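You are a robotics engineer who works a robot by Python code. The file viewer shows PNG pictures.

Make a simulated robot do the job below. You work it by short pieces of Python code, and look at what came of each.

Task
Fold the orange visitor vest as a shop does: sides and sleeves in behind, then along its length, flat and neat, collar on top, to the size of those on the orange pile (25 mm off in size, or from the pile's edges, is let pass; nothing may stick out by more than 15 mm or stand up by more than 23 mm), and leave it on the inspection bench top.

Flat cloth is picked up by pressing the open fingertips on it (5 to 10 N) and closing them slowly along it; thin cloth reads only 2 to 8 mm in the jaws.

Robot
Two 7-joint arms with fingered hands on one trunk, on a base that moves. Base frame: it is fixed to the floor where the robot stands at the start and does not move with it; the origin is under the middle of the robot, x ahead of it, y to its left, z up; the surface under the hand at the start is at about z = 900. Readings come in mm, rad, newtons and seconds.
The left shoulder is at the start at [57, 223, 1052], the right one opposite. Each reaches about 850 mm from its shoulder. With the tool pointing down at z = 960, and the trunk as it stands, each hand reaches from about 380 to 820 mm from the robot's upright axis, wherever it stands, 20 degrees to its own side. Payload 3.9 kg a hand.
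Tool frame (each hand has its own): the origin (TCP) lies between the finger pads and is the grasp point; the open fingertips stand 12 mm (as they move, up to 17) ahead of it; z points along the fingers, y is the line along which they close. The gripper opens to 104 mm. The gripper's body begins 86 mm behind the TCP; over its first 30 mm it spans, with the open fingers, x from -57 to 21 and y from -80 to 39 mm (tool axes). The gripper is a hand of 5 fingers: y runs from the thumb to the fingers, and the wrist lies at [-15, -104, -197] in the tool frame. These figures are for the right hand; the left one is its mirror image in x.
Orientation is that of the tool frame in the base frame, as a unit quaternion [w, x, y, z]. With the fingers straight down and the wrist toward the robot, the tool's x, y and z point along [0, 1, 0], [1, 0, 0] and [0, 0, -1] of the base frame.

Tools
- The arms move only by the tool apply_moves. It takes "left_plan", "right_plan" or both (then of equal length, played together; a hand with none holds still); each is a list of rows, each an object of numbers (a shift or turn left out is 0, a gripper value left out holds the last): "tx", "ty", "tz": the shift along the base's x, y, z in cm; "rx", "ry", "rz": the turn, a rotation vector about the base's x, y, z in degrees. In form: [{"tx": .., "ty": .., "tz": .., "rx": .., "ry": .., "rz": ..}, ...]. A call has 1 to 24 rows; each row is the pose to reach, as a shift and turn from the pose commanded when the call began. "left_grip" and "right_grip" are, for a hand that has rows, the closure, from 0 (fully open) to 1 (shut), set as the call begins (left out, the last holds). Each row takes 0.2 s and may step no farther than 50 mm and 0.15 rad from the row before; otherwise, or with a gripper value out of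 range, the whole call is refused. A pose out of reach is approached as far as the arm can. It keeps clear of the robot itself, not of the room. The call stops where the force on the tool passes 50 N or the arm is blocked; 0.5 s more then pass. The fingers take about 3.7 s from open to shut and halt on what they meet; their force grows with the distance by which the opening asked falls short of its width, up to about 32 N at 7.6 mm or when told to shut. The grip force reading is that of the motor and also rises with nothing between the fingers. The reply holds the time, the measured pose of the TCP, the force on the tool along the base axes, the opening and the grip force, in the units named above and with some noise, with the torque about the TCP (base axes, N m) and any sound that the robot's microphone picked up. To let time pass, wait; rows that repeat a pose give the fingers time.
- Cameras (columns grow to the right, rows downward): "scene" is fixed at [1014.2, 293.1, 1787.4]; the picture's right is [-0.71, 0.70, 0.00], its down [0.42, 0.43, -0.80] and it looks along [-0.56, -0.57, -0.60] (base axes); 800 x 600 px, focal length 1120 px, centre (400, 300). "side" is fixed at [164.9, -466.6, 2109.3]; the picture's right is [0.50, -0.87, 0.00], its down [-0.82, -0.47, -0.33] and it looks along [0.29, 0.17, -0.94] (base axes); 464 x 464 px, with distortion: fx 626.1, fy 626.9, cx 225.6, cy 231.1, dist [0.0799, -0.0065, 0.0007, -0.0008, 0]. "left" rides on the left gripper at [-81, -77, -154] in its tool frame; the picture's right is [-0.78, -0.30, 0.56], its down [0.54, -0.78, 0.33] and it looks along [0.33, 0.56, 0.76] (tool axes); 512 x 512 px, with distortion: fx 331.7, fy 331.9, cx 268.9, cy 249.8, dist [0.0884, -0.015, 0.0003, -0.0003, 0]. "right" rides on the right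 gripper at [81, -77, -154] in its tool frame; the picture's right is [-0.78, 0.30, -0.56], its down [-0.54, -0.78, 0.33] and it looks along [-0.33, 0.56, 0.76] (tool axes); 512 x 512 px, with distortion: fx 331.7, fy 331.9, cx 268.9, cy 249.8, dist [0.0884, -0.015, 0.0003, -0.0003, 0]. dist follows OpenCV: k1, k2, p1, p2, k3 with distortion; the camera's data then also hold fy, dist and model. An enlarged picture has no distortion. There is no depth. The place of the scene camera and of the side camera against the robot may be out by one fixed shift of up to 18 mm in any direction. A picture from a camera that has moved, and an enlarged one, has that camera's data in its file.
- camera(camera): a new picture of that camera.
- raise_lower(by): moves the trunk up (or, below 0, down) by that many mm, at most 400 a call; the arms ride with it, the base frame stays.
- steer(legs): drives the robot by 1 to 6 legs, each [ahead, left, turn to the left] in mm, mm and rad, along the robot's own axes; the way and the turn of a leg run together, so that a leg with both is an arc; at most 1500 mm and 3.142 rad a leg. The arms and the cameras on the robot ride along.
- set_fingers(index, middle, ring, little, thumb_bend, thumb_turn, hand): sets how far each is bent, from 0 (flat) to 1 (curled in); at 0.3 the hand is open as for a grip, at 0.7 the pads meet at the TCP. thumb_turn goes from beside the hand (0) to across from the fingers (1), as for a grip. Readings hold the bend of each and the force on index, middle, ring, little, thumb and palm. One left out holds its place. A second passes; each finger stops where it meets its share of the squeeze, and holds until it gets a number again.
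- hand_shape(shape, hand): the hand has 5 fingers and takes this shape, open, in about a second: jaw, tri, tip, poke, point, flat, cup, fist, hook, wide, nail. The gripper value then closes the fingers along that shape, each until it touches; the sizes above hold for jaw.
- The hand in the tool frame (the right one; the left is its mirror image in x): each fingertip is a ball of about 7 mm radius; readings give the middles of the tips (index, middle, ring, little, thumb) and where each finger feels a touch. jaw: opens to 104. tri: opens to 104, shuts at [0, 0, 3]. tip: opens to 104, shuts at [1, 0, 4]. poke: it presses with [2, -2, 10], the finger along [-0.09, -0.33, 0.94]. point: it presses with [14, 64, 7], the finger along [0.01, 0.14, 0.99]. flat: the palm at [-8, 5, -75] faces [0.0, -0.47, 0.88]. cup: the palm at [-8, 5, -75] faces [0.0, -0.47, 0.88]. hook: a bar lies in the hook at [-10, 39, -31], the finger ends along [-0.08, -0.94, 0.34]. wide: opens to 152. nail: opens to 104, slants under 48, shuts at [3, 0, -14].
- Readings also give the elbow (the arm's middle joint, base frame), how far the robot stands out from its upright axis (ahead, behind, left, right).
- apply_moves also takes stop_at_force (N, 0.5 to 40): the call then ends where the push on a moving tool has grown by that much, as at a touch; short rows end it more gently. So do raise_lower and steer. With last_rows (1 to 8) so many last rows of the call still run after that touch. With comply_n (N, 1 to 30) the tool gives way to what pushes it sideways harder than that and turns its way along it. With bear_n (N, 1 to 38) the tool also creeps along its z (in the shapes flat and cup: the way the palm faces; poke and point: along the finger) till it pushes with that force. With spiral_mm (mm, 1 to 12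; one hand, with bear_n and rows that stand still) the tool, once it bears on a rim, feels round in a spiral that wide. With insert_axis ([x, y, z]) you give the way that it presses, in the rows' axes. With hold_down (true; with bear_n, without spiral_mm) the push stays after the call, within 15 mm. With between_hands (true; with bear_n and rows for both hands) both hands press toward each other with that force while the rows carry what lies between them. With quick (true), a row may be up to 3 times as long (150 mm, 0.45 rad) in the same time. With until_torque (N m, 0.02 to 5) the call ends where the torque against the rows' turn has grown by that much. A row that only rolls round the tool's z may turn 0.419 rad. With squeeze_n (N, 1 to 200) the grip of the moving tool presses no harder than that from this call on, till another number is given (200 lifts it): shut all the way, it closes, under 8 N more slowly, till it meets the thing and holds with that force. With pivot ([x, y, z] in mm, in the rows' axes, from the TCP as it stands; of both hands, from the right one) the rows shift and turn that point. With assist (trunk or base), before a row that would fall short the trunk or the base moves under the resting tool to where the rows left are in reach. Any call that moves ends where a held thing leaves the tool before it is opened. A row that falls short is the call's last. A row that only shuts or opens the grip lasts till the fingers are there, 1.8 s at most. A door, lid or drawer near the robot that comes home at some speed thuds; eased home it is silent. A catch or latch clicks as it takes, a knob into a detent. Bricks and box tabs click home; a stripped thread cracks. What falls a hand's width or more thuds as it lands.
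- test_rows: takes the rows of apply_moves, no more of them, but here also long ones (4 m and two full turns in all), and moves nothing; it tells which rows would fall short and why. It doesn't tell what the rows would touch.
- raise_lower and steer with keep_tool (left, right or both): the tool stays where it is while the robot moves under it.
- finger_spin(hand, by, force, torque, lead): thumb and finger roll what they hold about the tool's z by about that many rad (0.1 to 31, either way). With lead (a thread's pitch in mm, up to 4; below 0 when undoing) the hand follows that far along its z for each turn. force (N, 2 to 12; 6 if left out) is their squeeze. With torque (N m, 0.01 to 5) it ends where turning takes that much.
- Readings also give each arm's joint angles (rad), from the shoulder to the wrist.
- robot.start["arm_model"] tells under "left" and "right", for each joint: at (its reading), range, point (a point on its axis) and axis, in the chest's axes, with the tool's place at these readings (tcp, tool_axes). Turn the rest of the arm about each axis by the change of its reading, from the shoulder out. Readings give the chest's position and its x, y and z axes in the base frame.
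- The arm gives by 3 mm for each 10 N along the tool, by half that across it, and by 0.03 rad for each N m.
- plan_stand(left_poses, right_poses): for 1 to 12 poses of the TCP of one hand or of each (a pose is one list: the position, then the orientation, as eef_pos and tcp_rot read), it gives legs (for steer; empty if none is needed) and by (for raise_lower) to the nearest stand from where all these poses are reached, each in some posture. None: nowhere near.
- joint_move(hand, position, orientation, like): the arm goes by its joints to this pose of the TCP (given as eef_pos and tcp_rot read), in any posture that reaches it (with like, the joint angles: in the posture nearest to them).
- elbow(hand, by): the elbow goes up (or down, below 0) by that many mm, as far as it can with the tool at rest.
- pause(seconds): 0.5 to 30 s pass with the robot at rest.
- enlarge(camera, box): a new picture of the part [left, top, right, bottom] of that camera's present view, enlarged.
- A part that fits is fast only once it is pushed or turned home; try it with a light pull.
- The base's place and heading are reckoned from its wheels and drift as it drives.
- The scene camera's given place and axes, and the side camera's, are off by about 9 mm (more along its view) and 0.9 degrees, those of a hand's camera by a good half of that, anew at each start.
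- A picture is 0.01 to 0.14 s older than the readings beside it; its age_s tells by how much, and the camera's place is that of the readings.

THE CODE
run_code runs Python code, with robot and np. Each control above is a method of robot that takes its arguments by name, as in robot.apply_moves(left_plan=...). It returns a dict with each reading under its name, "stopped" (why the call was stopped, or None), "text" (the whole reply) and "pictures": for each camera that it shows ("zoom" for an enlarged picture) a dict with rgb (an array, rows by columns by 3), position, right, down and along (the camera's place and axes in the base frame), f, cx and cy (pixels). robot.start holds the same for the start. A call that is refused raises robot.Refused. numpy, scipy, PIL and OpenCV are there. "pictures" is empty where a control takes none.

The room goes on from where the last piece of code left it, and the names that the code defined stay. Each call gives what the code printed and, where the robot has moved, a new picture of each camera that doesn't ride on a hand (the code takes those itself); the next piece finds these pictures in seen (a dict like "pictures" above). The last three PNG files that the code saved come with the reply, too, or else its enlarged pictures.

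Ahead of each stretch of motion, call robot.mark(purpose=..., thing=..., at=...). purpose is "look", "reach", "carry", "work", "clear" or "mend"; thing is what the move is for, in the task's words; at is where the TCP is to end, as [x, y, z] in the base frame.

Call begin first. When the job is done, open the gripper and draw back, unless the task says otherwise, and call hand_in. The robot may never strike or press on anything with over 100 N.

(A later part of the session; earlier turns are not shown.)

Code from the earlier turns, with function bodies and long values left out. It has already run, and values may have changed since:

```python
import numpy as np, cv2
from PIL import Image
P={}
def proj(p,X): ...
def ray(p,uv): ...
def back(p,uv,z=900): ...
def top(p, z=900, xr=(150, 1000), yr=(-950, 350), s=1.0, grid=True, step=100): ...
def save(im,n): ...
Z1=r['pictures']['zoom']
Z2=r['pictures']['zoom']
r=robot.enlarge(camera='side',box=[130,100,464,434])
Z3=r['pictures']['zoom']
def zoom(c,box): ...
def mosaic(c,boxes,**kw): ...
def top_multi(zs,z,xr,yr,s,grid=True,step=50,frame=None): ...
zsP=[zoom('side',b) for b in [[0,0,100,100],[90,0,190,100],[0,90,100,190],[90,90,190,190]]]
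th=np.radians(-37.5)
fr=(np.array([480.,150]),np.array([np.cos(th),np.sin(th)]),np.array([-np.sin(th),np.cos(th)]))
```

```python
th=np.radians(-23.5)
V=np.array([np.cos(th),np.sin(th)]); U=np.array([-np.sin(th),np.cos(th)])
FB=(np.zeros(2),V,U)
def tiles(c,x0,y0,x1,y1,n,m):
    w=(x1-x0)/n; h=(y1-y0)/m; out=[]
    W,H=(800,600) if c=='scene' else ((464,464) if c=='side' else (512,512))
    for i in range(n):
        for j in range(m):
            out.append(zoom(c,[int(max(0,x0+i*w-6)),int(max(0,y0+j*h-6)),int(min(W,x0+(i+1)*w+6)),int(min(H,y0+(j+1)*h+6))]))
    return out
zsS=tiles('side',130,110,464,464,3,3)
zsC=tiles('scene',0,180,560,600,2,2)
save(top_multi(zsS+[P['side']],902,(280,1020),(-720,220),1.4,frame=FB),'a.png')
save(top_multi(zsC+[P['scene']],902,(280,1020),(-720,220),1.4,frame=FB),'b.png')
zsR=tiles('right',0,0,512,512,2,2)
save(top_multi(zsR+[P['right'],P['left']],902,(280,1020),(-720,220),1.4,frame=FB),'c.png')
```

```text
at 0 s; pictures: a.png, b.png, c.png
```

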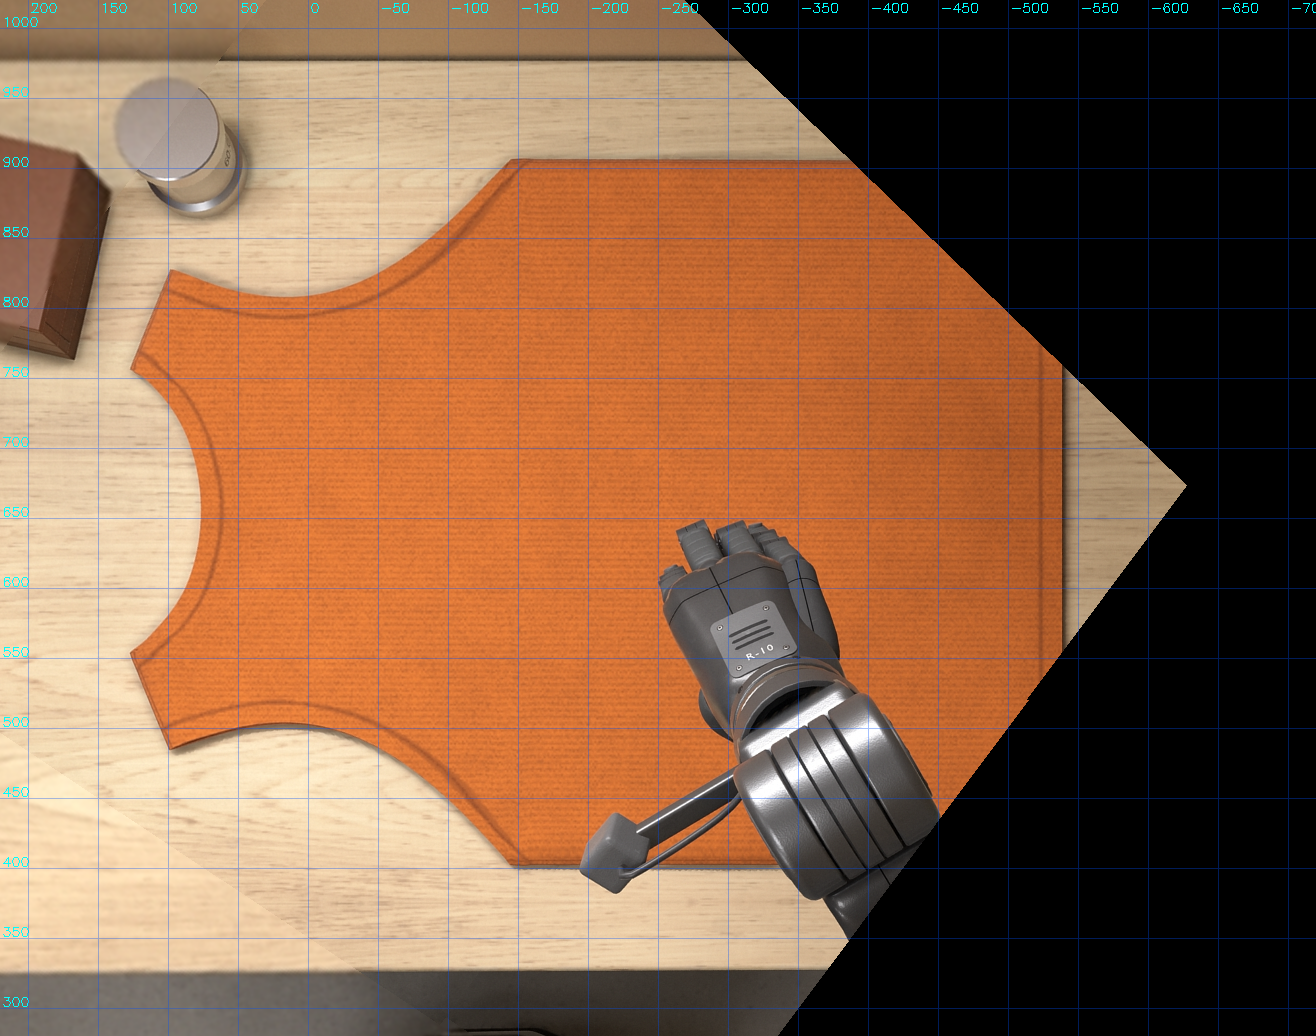

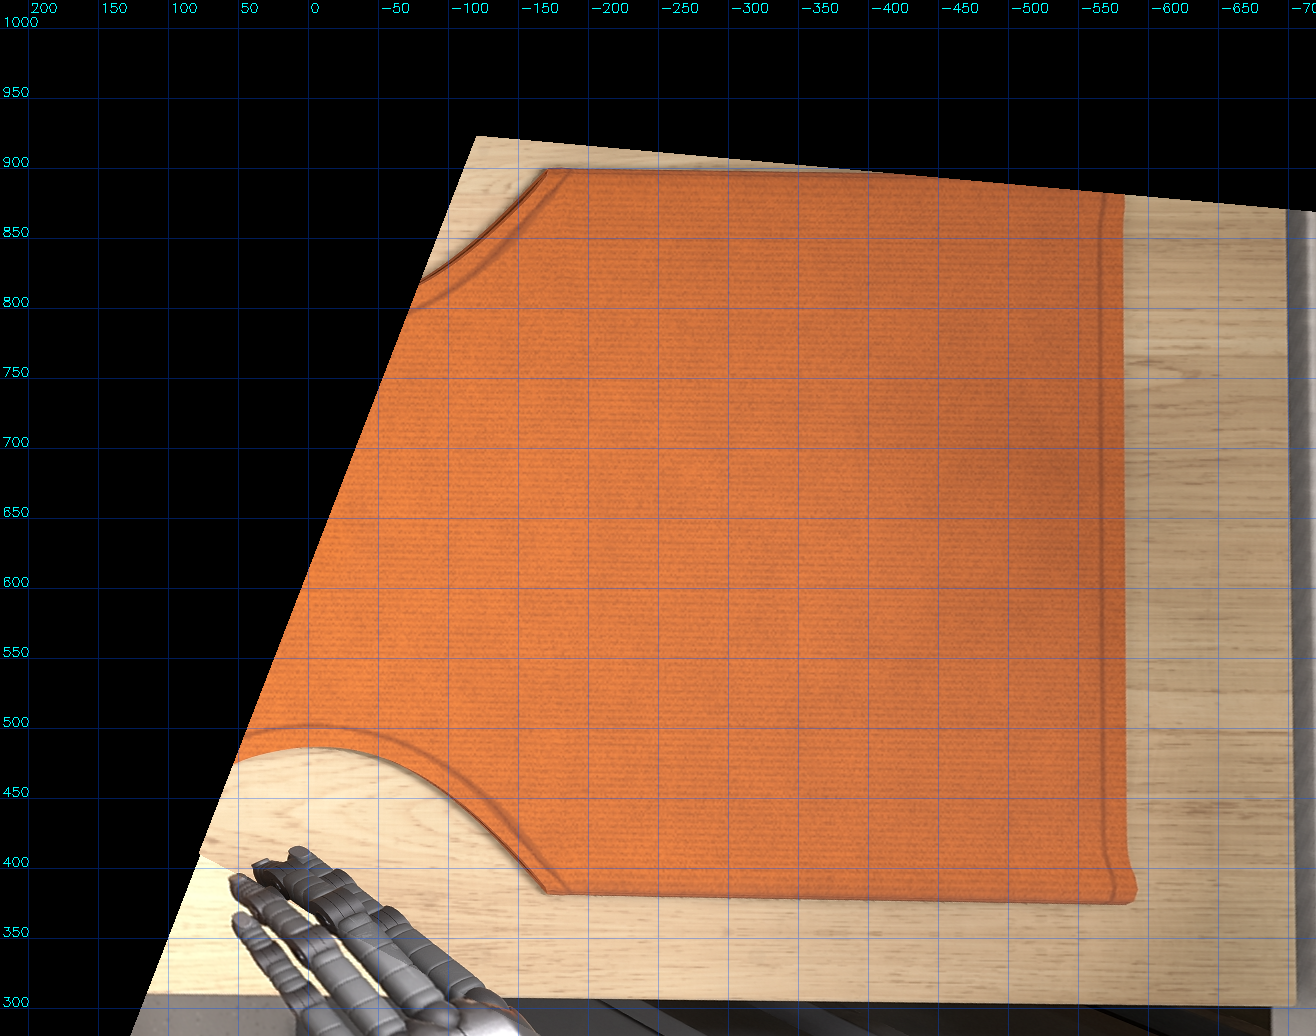

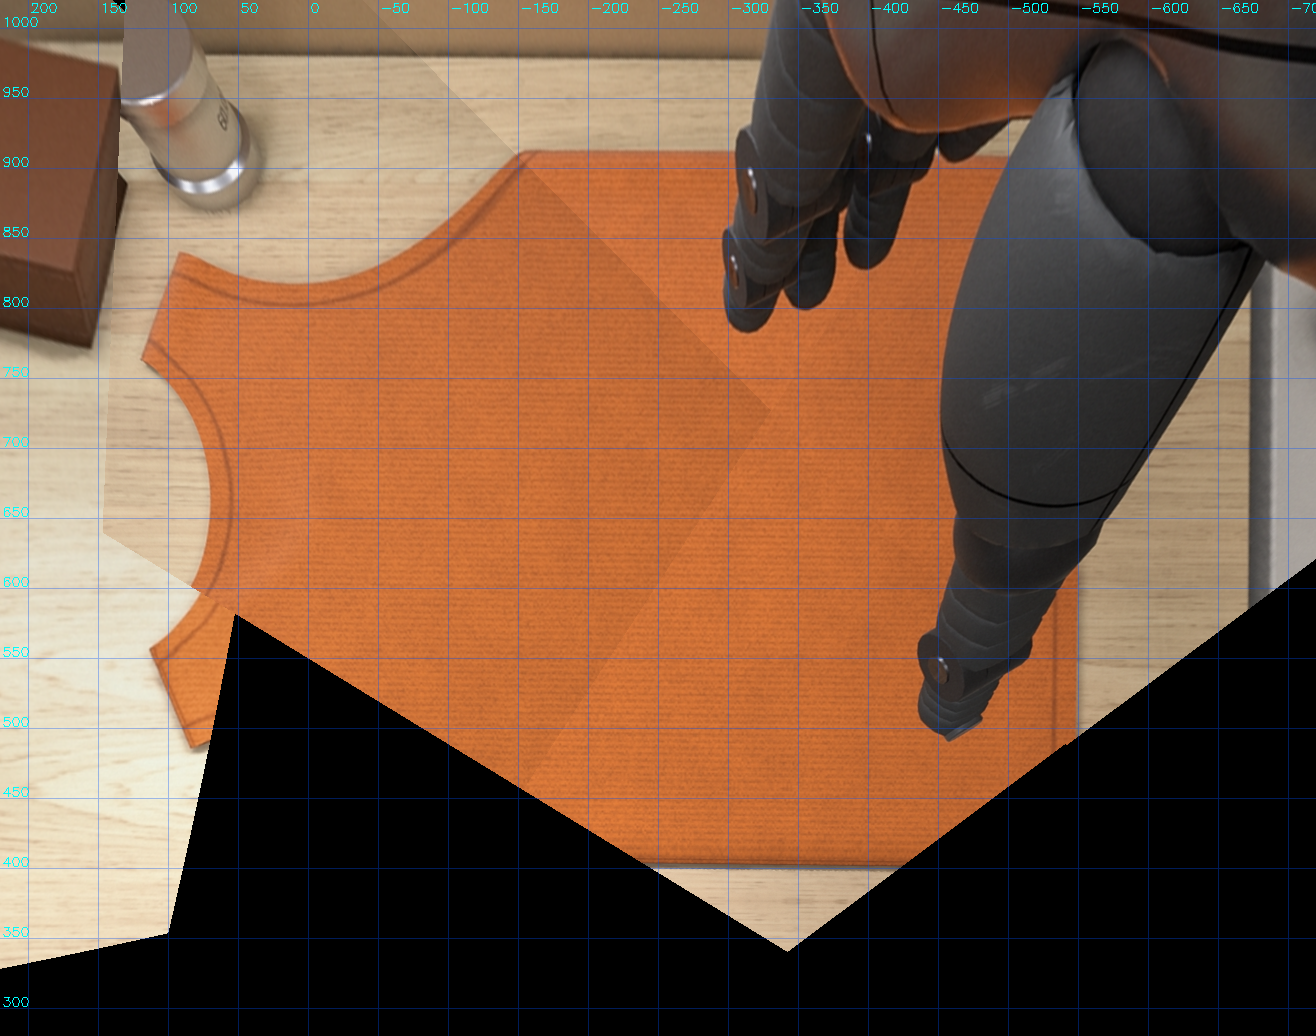

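```python
a=zoom('scene',[0,500,134,600]); b=zoom('scene',[300,210,434,310]); c=zoom('scene',[410,380,544,480]); d=zoom('side',[140,170,220,250])
save(np.vstack([np.hstack([a['rgb'],b['rgb']]),np.hstack([c['rgb'],cv2.resize(d['rgb'],(c['rgb'].shape[1],c['rgb'].shape[0]))])]),'a.png')
e=zoom('right',[0,340,170,512]); f=zoom('left',[410,230,512,350])
print(e['rgb'].shape,f['rgb'].shape)
save(np.hstack([cv2.resize(e['rgb'],(700,700)),cv2.resize(f['rgb'],(600,700))]),'b.png')
g=zoom('scene',[560,300,800,600]); h=zoom('side',[0,290,200,464])
save(np.hstack([cv2.resize(g['rgb'],(640,800)),cv2.resize(h['rgb'],(900,800))]),'c.png')
print(g['rgb'].shape,h['rgb'].shape)
```

```text
(512, 512, 3) (512, 512, 3)
(600, 800, 3) (464, 464, 3)
at 0 s; pictures: a.png, b.png, c.png
```

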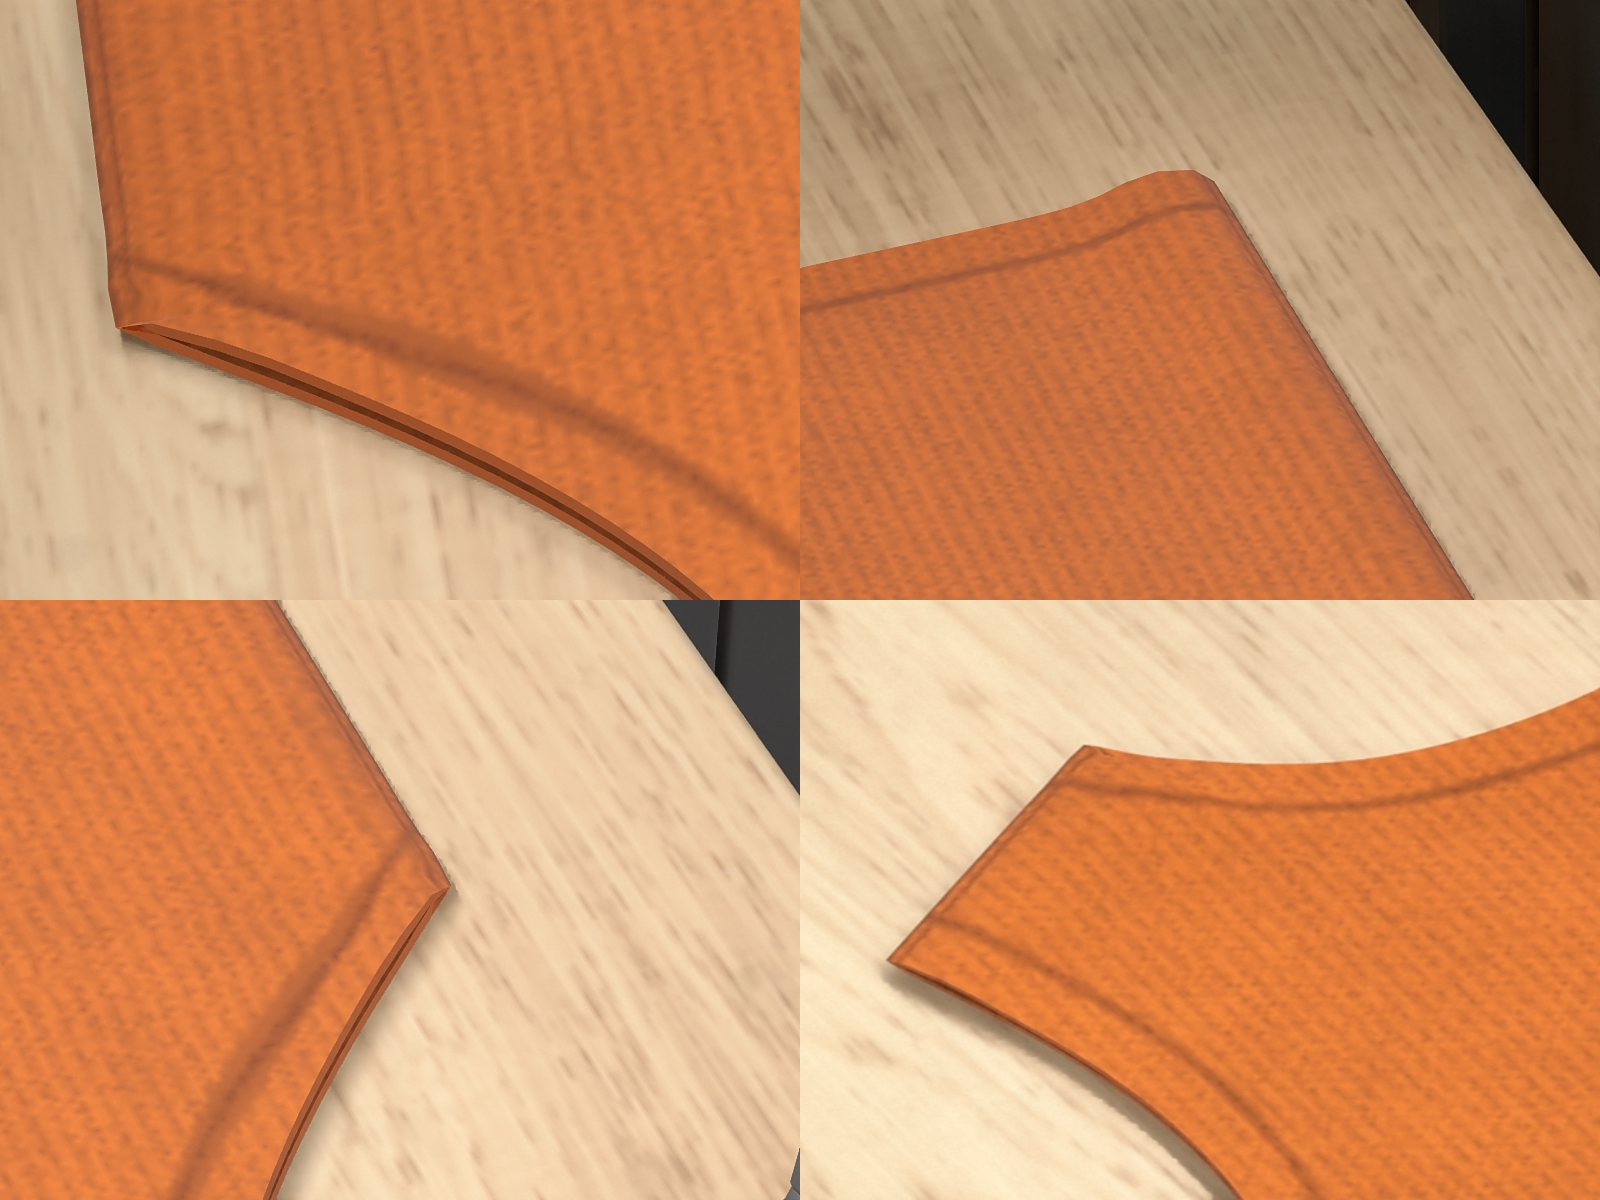

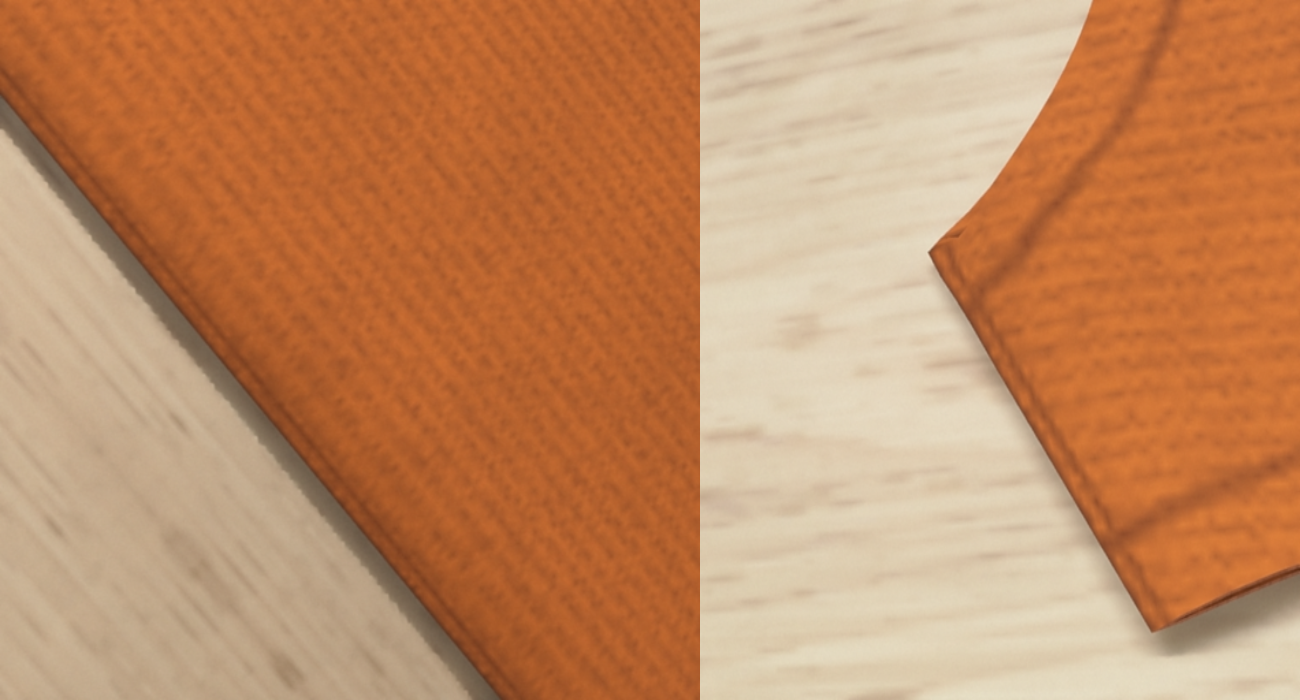

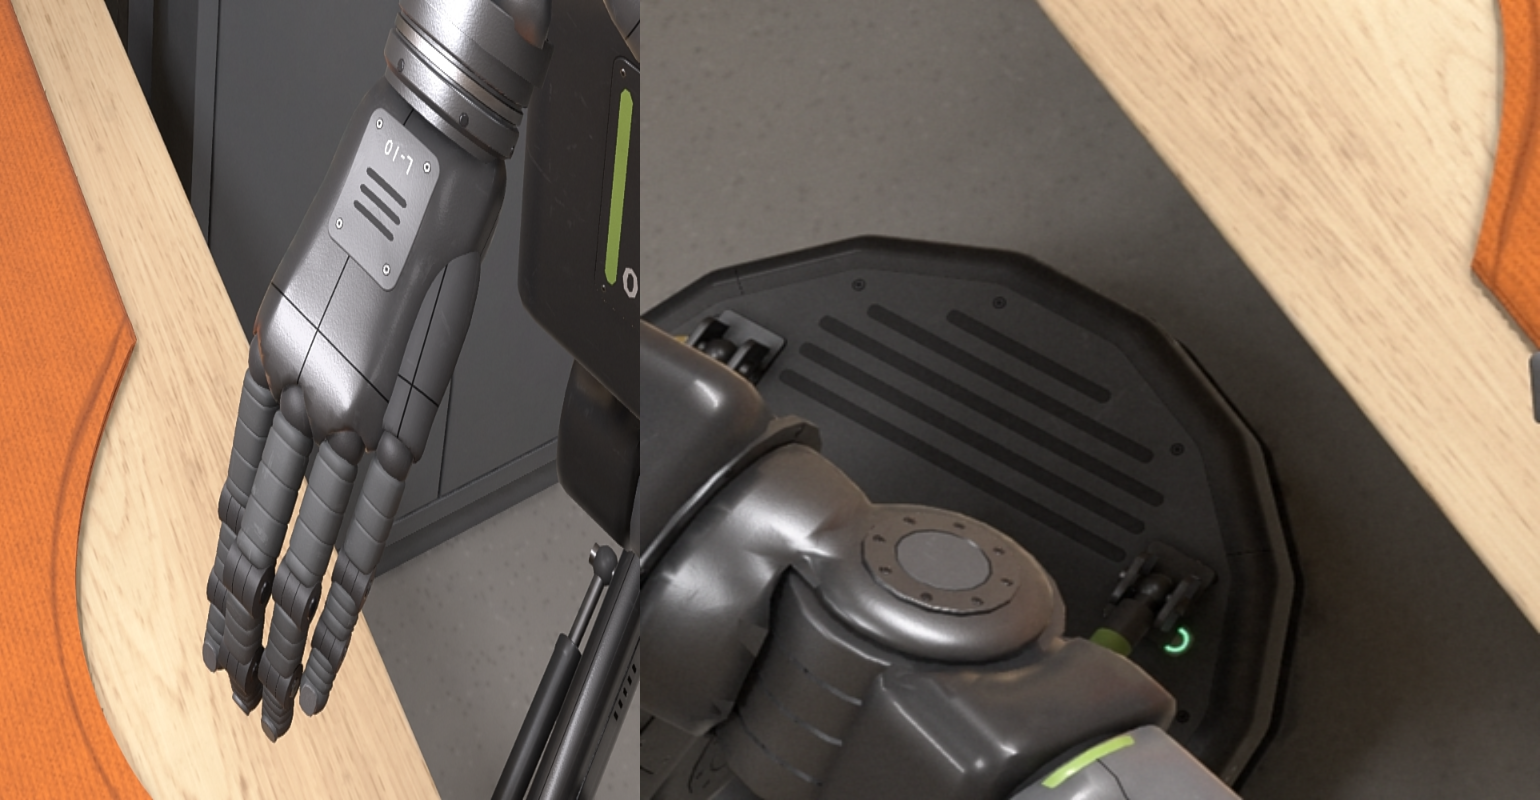

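```python
from scipy.spatial.transform import Rotation as Rot
R0=np.array([[0,1,0],[1,0,0],[0,0,-1.]]).T
def Rz(d): return Rot.from_euler('z',d,degrees=True).as_matrix()
def q_of(R):
    x,y,z,w=Rot.from_matrix(R).as_quat(); return [float(w),float(x),float(y),float(z)]
def R_of(q): return Rot.from_quat([q[1],q[2],q[3],q[0]]).as_matrix()
TH=-23.5
def W(v,u,z): 
    p=v*V+u*U; return np.array([p[0],p[1],z])
def B(p): return np.array([p[0]*V[0]+p[1]*V[1],p[0]*U[0]+p[1]*U[1],p[2]])
def ori(yaw=0,tilt=0,roll=0):
    # yaw from bench-ahead; tilt>0: tool z leans toward the finger side (away from wrist)
    return Rz(TH+yaw)@Rot.from_euler('y',-tilt,degrees=True).as_matrix()@Rot.from_euler('x',roll,degrees=True).as_matrix()@R0
def pose(v,u,z,yaw=0,tilt=0): return [float(a) for a in W(v,u,z)]+q_of(ori(yaw,tilt))
print(ori(0,20)[:,2],V)
def ps(L,Rr):
    r=robot.plan_stand(left_poses=L,right_poses=Rr); print(r['text'][:600]); return r
r=ps([pose(900,-190,912),pose(760,-190,930,0,20)],[pose(900,-510,912),pose(760,-510,930,0,20)])
print(r.keys())
r=ps([pose(410,-190,912),pose(560,-190,930,0,-20)],[pose(410,-510,912),pose(560,-510,930,0,-20)])
r=ps([pose(900,-190,912),pose(410,-190,912),pose(560,-190,930,0,-20)],[pose(900,-510,912),pose(410,-510,912),pose(560,-510,930,0,-20)])
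for z in (0,150,250,300): print(z,[B(a).round() for a in back(P['side'],[[54,340],[87,346],[121,366],[138,392],[147,420],[141,452]],z)],back(P['side'],[[54,340],[87,346],[121,366],[138,392],[147,420],[141,452]],z).round().tolist())
```

```text
[ 0.31365302 -0.13638021 -0.93969262] [ 0.91706007 -0.39874907]
legs: None
by: None
dict_keys(['stopped', 'text', 'legs', 'by', 'pictures'])
legs: [[75.0, -75.0, 0.0], [0.0, 0.0, -0.524]]
by: 0.0
legs: None
by: None
0 [array([ 97., 273.,   0.]), array([173., 190.,   0.]), array([227.,  67.,   0.]), array([226., -36.,   0.]), array([ 201., -125.,    0.]), array([ 132., -192.,    0.])] [[197.0, 212.0, 0.0], [234.0, 105.0, 0.0], [235.0, -29.0, 0.0], [193.0, -123.0, 0.0], [134.0, -194.0, 0.0], [45.0, -229.0, 0.0]]
150 [array([114., 228., 150.]), array([185., 150., 150.]), array([235.,  36., 150.]), array([233., -59., 150.]), array([ 210., -142.,  150.]), array([ 147., -204.,  150.])] [[195.0, 163.0, 150.0], [229.0, 64.0, 150.0], [230.0, -60.0, 150.0], [191.0, -147.0, 150.0], [136.0, -214.0, 150.0], [53.0, -246.0, 150.0]]
250 [array([125., 197., 250.]), array([192., 124., 250.]), array([240.,  16., 250.]), array([239., -74., 250.]), array([ 217., -153.,  250.]), array([ 157., -212.,  250.])] [[193.0, 131.0, 250.0], [226.0, 37.0, 250.0], [227.0, -81.0, 250.0], [189.0, -163.0, 250.0], [138.0, -227.0, 250.0], [59.0, -257.0, 250.0]]
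300 [array([131., 182., 300.]), array([196., 111., 300.]), array([243.,   6., 300.]), array([241., -82., 300.]), array([ 220., -158.,  300.]), array([ 161., -216.,  300.])] [[193.0, 115.0, 300.0], [224.0, 24.0, 300.0], [225.0, -91.0, 300.0], [189.0, -172.0, 300.0], [139.0, -233.0, 300.0], [62.0, -263.0, 300.0]]
at 0 s; pictures: scene, side
```

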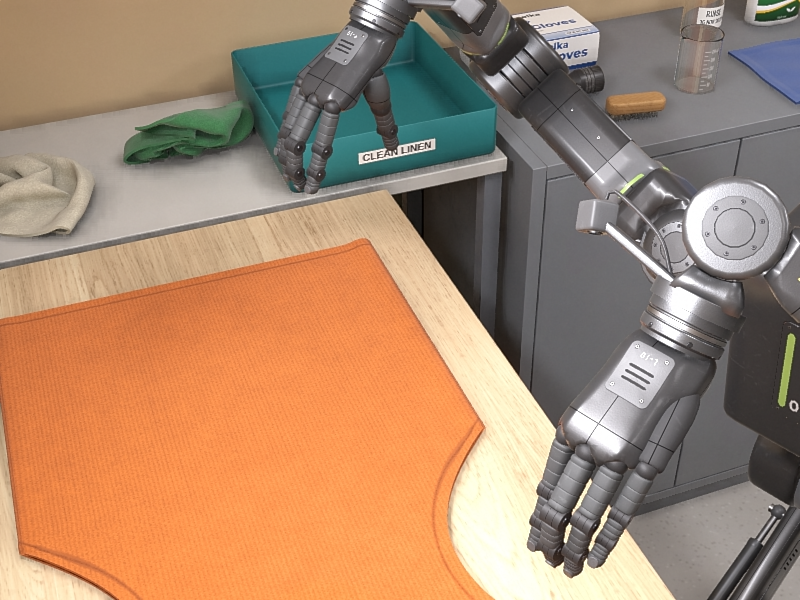

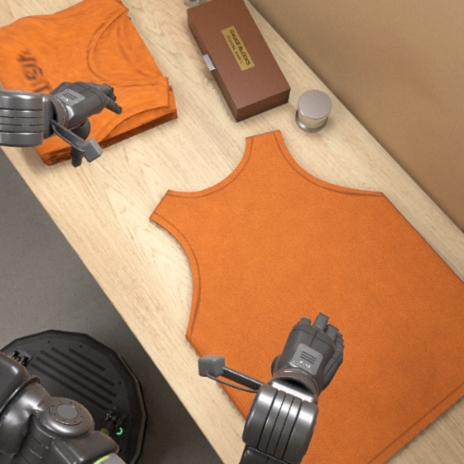

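```python
def ps(L=None,Rr=None):
    kw={}
    if L: kw['left_poses']=L
    if Rr: kw['right_poses']=Rr
    r=robot.plan_stand(**kw); return r['legs'],r['by']
for v in (750,800,850,880,900):
    print(v,'both@0',ps([pose(v,160,912)],[pose(v,-160,912)]),'both@-350',ps([pose(v,-190,912)],[pose(v,-510,912)]),'R',ps(None,[pose(v,-510,912)]))
sc=P['scene']
for name,uv,zs in [('cab floor',[[640,514],[760,470]],[0]),('cab top',[[545,168],[799,122],[498,112]],[800,850,900,950]),('sidetable corner',[[507,156],[300,196],[0,262]],[800,850,900]),('tray top',[[497,108],[290,148],[232,51]],[900,950,1000]),('bench corner',[[388,191]],[900]),('gloves',[[600,36],[600,66]],[900,1000])]:
    for z in zs: print(name,z,[B(a).round().tolist() for a in back(sc,uv,z)])
a=zoom('scene',[360,130,600,400]); save(np.clip((a['rgb']/255.)**0.55*255,0,255).astype(np.uint8),'a.png')
a=zoom('left',[50,420,350,512]); save(np.clip((a['rgb']/255.)**0.55*255,0,255).astype(np.uint8),'b.png')
```

```text
750 both@0 ([[75.0, -75.0, 0.0], [0.0, 0.0, -0.262]], -100.0) both@-350 ([[0.0, -225.0, 0.0], [0.0, 0.0, -0.524]], -100.0) R ([[0.0, -150.0, 0.0]], 0.0)
800 both@0 ([[75.0, -75.0, 0.0], [0.0, 0.0, -0.262]], -100.0) both@-350 ([[0.0, -225.0, 0.0], [0.0, 0.0, -0.524]], -100.0) R ([[0.0, -225.0, 0.0]], 0.0)
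850 both@0 ([[150.0, 75.0, 0.0], [0.0, 0.0, -0.524]], -100.0) both@-350 (None, None) R ([[0.0, -225.0, 0.0], [0.0, 0.0, 0.262]], 0.0)
880 both@0 (None, None) both@-350 (None, None) R ([[0.0, -225.0, 0.0], [0.0, 0.0, 0.262]], 0.0)
900 both@0 (None, None) both@-350 (None, None) R ([[0.0, -225.0, 0.0], [0.0, 0.0, 0.262]], 0.0)
cab floor 0 [[-253.0, -668.0, 0.0], [-569.0, -685.0, -0.0]]
cab top 800 [[-41.0, -831.0, 800.0], [-564.0, -812.0, 800.0], [-55.0, -1053.0, 800.0]]
cab top 850 [[2.0, -755.0, 850.0], [-494.0, -737.0, 850.0], [-11.0, -965.0, 850.0]]
cab top 900 [[45.0, -678.0, 900.0], [-425.0, -662.0, 900.0], [33.0, -878.0, 900.0]]
cab top 950 [[88.0, -602.0, 950.0], [-355.0, -587.0, 950.0], [77.0, -791.0, 950.0]]
sidetable corner 800 [[2.0, -893.0, 800.0], [387.0, -896.0, 800.0], [876.0, -876.0, 800.0]]
sidetable corner 850 [[43.0, -814.0, 850.0], [408.0, -816.0, 850.0], [873.0, -798.0, 850.0]]
sidetable corner 900 [[84.0, -735.0, 900.0], [430.0, -737.0, 900.0], [870.0, -719.0, 900.0]]
tray top 900 [[28.0, -892.0, 900.0], [401.0, -885.0, 900.0], [396.0, -1285.0, 900.0]]
tray top 950 [[72.0, -804.0, 950.0], [424.0, -798.0, 950.0], [419.0, -1175.0, 950.0]]
tray top 1000 [[117.0, -716.0, 1000.0], [448.0, -710.0, 1000.0], [443.0, -1064.0, 1000.0]]
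bench corner 900 [[300.0, -702.0, 900.0]]
gloves 900 [[-287.0, -1095.0, 900.0], [-220.0, -976.0, 900.0]]
gloves 1000 [[-163.0, -896.0, 1000.0], [-104.0, -790.0, 1000.0]]
at 0 s; pictures: scene, side, a.png, b.png
```

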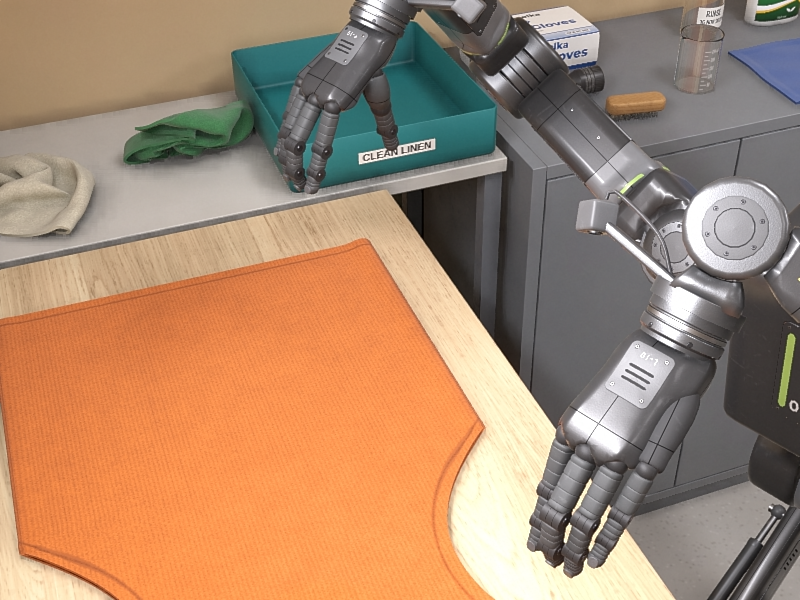

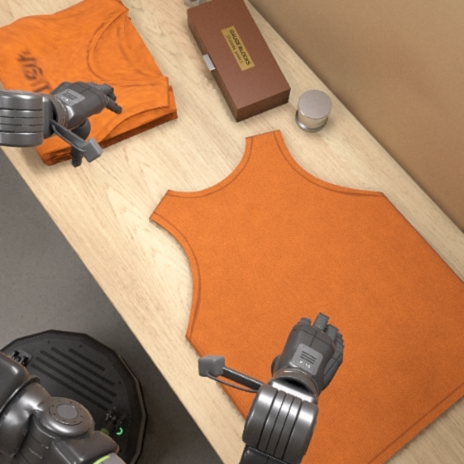

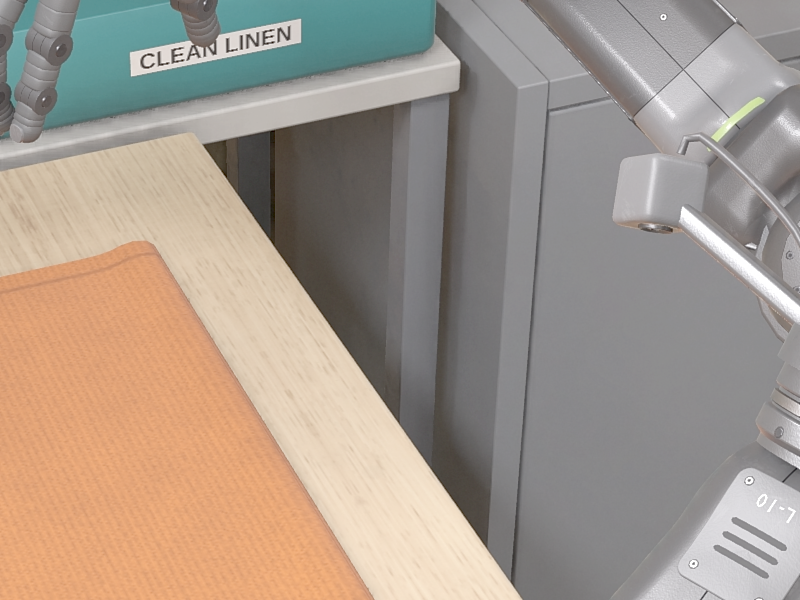

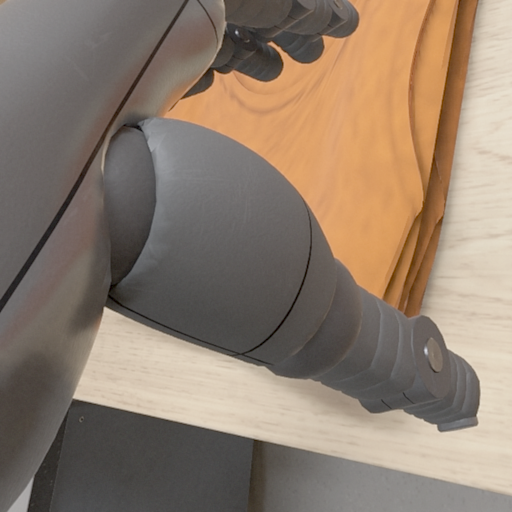

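```python
st=robot.start
cur={'left':(np.array(st['left_eef_pos']),R_of(st['left_tcp_rot'])),'right':(np.array(st['right_eef_pos']),R_of(st['right_tcp_rot']))}
def row(p0,Ra,p,Rb):
    d=(np.asarray(p)-p0)/10; rv=np.degrees(Rot.from_matrix(Rb@Ra.T).as_rotvec())
    return dict(tx=float(d[0]),ty=float(d[1]),tz=float(d[2]),rx=float(rv[0]),ry=float(rv[1]),rz=float(rv[2]))
def oriR(yaw=0,tilt=0): return ori(yaw-TH,tilt)
for x in (700,760,780,800,820,840,870,900):
    r=robot.test_rows(right_plan=[row(*cur['right'],[x,-200,915],oriR())])
    print(x,r['text'][:500])
print(r.keys())
```

```text
700 right hand would fall short: row 1 (row 1: joint 1, 2 at its end (1 is at the shoulder); short by 10.0 mm and 0.0 rad; another posture of the arm reaches the last pose; with assist the robot looks for a place from which the rows are in reach)
right fingertips at the last pose, as now bent (base frame): [[757.0, -193.0, 913.0], [758.0, -210.0, 912.0], [758.0, -227.0, 916.0], [756.0, -242.0, 935.0], [640.0, -199.0, 914.0]]
760 right hand would fall short: row 1 (row 1: joint 1, 2 at its end (1 is at the shoulder); short by 69.0 mm and 0.0 rad; another posture of the arm reaches the last pose; with assist the robot looks for a place from which the rows are in reach)
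right fingertips at the last pose, as now bent (base frame): [[817.0, -193.0, 913.0], [818.0, -210.0, 912.0], [818.0, -227.0, 916.0], [816.0, -242.0, 935.0], [700.0, -199.0, 914.0]]
780 right hand would fall short: row 1 (row 1: joint 1, 2 at its end (1 is at the shoulder); short by 89.0 mm and 0.0 rad; another posture of the arm reaches the last pose; with assist the robot looks for a place from which the rows are in reach)
right fingertips at the last pose, as now bent (base frame): [[837.0, -193.0, 913.0], [838.0, -210.0, 912.0], [838.0, -227.0, 916.0], [836.0, -242.0, 935.0], [720.0, -199.0, 914.0]]
800 right hand would fall short: row 1 (row 1: joint 1, 2 at its end (1 is at the shoulder); short by 110.0 mm and 0.0 rad; the last pose is in reach with the trunk moved by -50.0 mm; with assist the robot looks for a place from which the rows are in reach)
right fingertips at the last pose, as now bent (base frame): [[857.0, -193.0, 913.0], [858.0, -210.0, 912.0], [858.0, -227.0, 916.0], [856.0, -242.0, 935.0], [740.0, -199.0, 914.0]]
820 right hand would fall short: row 1 (row 1: joint 1, 2 at its end (1 is at the shoulder); short by 130.0 mm and 0.0 rad; the last pose is in reach with the trunk moved by -150.0 mm; with assist the robot looks for a place from which the rows are in reach)
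right fingertips at the last pose, as now bent (base frame): [[877.0, -193.0, 913.0], [878.0, -210.0, 912.0], [878.0, -227.0, 916.0], [876.0, -242.0, 935.0], [760.0, -199.0, 914.0]]
840 right hand would fall short: row 1 (row 1: joint 1, 2 at its end (1 is at the shoulder); short by 150.0 mm and 0.0 rad; no clear posture reaches the last pose from here; it does with the base 100.0 mm ahead and 0.0 to the left; with assist the robot looks for a place from which the rows are in reach)
right fingertips at the last pose, as now bent (base frame): [[897.0, -193.0, 913.0], [898.0, -210.0, 912.0], [898.0, -227.0, 916.0], [896.0, -242.0, 935.0], [780.0, -199.0, 914.0]]
870 right hand would fall short: row 1 (row 1: joint 1, 2 at its end (1 is at the shoulder); short by 184.0 mm and 0.0 rad; no clear posture reaches the last pose from here; it does with the base 100.0 mm ahead and 0.0 to the left and the trunk moved by -150.0; with assist the robot looks for a place from which the rows are in reach)
right fingertips at the last pose, as now bent (base frame): [[927.0, -193.0, 913.0], [928.0, -210.0, 912.0], [928.0, -227.0, 916.0], [926.0, -242.0, 935.0], [810.0, -1
900 right hand would fall short: row 1 (row 1: joint 1, 2 at its end (1 is at the shoulder); short by 216.0 mm and 0.0 rad; no clear posture reaches the last pose from here; it does with the base 200.0 mm ahead and 0.0 to the left; with assist the robot looks for a place from which the rows are in reach)
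right fingertips at the last pose, as now bent (base frame): [[957.0, -193.0, 913.0], [958.0, -210.0, 912.0], [958.0, -227.0, 916.0], [956.0, -242.0, 935.0], [840.0, -199.0, 914.0]]
dict_keys(['stopped', 'text', 'right hand would fall short', 'right fingertips at the last pose, as now bent (base frame)', 'pictures'])
at 0 s; pictures: scene, side
```

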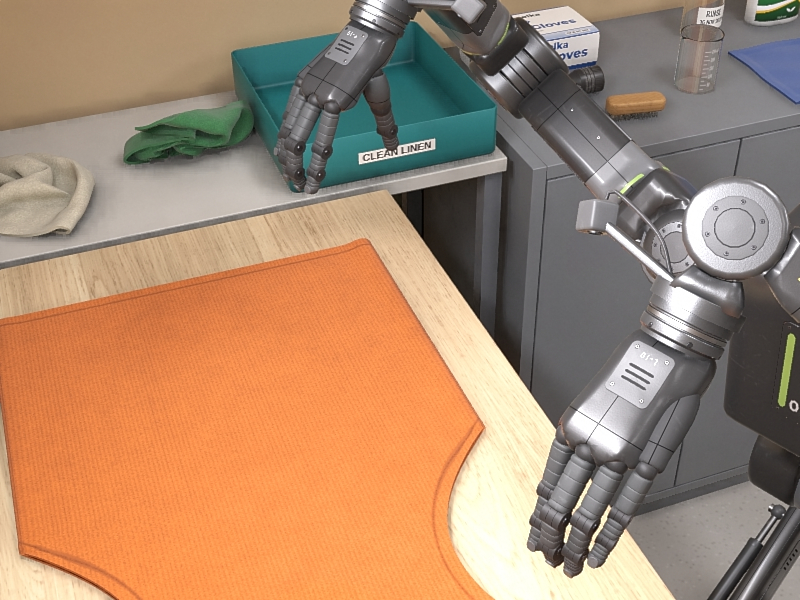

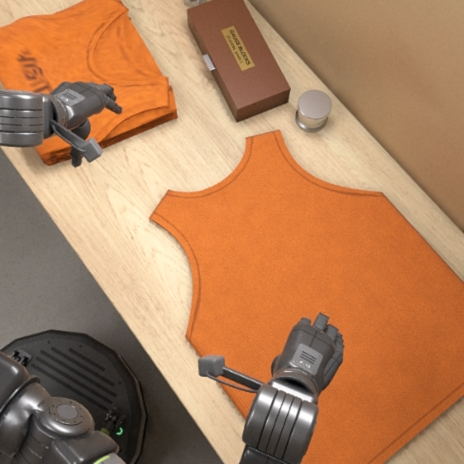

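```python
import time
def stand(legs):
    x=y=h=0
    for a,l,t in legs:
        x+=a*np.cos(h)-l*np.sin(h); y+=a*np.sin(h)+l*np.cos(h); h+=t
    b=B([x,y,0]); return round(b[0]),round(b[1]),round(np.degrees(h)-TH,1)
t0=time.time()
for uc in (-400,-350,-275,-200,-100,0,100,200):
    out=[]
    for v in (830,860,890,920):
        legs,by=ps([pose(v,uc+170,912)],[pose(v,uc-170,912)])
        out.append((v,None if legs is None else stand(legs),by))
    print(uc,out,round(time.time()-t0))
```

```text
-400 [(830, None, None), (860, None, None), (890, None, None), (920, None, None)] 0
-350 [(830, (90, -206, np.float64(-6.5)), -100.0), (860, None, None), (890, None, None), (920, None, None)] 1
-275 [(830, (90, -206, np.float64(-6.5)), -100.0), (860, None, None), (890, None, None), (920, None, None)] 1
-200 [(830, (90, -206, np.float64(8.5)), -100.0), (860, None, None), (890, None, None), (920, None, None)] 2
-100 [(830, (99, -39, np.float64(8.5)), -100.0), (860, None, None), (890, None, None), (920, None, None)] 2
0 [(830, (99, -39, np.float64(8.5)), -100.0), (860, (108, 129, np.float64(-6.5)), -100.0), (890, None, None), (920, None, None)] 3
100 [(830, (108, 129, np.float64(8.5)), -100.0), (860, (108, 129, np.float64(-6.5)), -100.0), (890, None, None), (920, None, None)] 3
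200 [(830, (108, 129, np.float64(8.5)), -100.0), (860, None, None), (890, None, None), (920, None, None)] 4
at 0 s; pictures: scene, side
```

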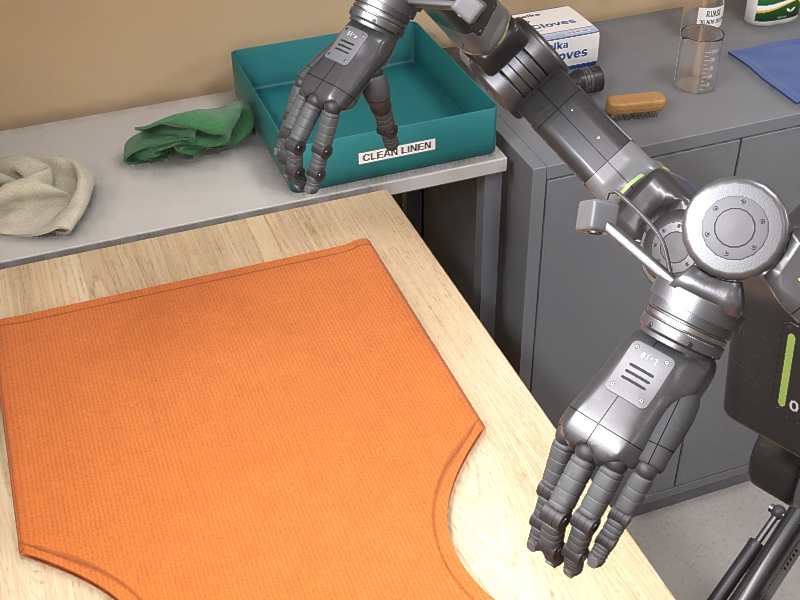

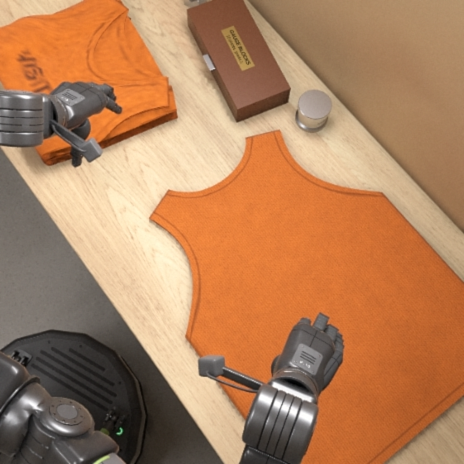

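```python
S=set()
for z in (960,1050,1150,1250):
  for uc in (-450,-350,-275,-150,0,60,150,280,400):
    for v in (760,800,830,860,890):
        legs,by=ps([pose(v,uc+200,z,0,30)],[pose(v,uc-200,z,0,30)])
        if legs is not None: S.add(stand(legs)+(by,))
for z in (912,1100):
  for uc in (-700,-600,-450,-350,-275,-150,0):
    for v in (800,860,900,940,980,1020):
        legs,by=ps(None,[pose(v,uc,z,0,20)])
        if legs is not None: S.add(stand(legs)+(by,))
for s in sorted(S,reverse=True): print(tuple(float(a) for a in s))
```

```text
(108.0, 129.0, 53.5, 0.0)
(108.0, 129.0, 38.5, 0.0)
(108.0, 129.0, 23.5, 0.0)
(108.0, 129.0, 23.5, -100.0)
(108.0, 129.0, 8.5, 200.0)
(108.0, 129.0, 8.5, 0.0)
(108.0, 129.0, 8.5, -100.0)
(108.0, 129.0, -6.5, 200.0)
(108.0, 129.0, -6.5, 0.0)
(108.0, 129.0, -6.5, -100.0)
(99.0, -39.0, 83.5, 100.0)
(99.0, -39.0, 53.5, 100.0)
(99.0, -39.0, 53.5, 0.0)
(99.0, -39.0, 53.5, -100.0)
(99.0, -39.0, 38.5, 0.0)
(99.0, -39.0, 23.5, 100.0)
(99.0, -39.0, 23.5, 0.0)
(99.0, -39.0, 23.5, -100.0)
(99.0, -39.0, 8.5, 200.0)
(99.0, -39.0, 8.5, 100.0)
(99.0, -39.0, 8.5, 0.0)
(99.0, -39.0, 8.5, -100.0)
(99.0, -39.0, -6.5, 200.0)
(99.0, -39.0, -6.5, 0.0)
(99.0, -39.0, -6.5, -100.0)
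(90.0, -206.0, 83.5, 200.0)
(90.0, -206.0, 53.5, 100.0)
(90.0, -206.0, 53.5, 0.0)
(90.0, -206.0, 38.5, 100.0)
(90.0, -206.0, 38.5, 0.0)
(90.0, -206.0, 38.5, -100.0)
(90.0, -206.0, 23.5, 0.0)
(90.0, -206.0, 23.5, -100.0)
(90.0, -206.0, 8.5, 200.0)
(90.0, -206.0, 8.5, 100.0)
(90.0, -206.0, 8.5, 0.0)
(90.0, -206.0, 8.5, -100.0)
(90.0, -206.0, -6.5, 200.0)
(90.0, -206.0, -6.5, 0.0)
(90.0, -206.0, -6.5, -100.0)
(87.0, 365.0, 8.5, 200.0)
(87.0, 365.0, 8.5, 0.0)
(87.0, 365.0, 8.5, -100.0)
(87.0, 365.0, -6.5, 0.0)
(78.0, 197.0, 8.5, 0.0)
(78.0, 197.0, 8.5, -100.0)
(69.0, 30.0, 23.5, 0.0)
(69.0, 30.0, 8.5, 0.0)
(69.0, 30.0, 8.5, -100.0)
(51.0, -305.0, 53.5, 200.0)
(51.0, -305.0, 38.5, 200.0)
(0.0, 0.0, 23.5, 0.0)
(0.0, 0.0, 23.5, -100.0)
at 0 s; pictures: scene, side
```

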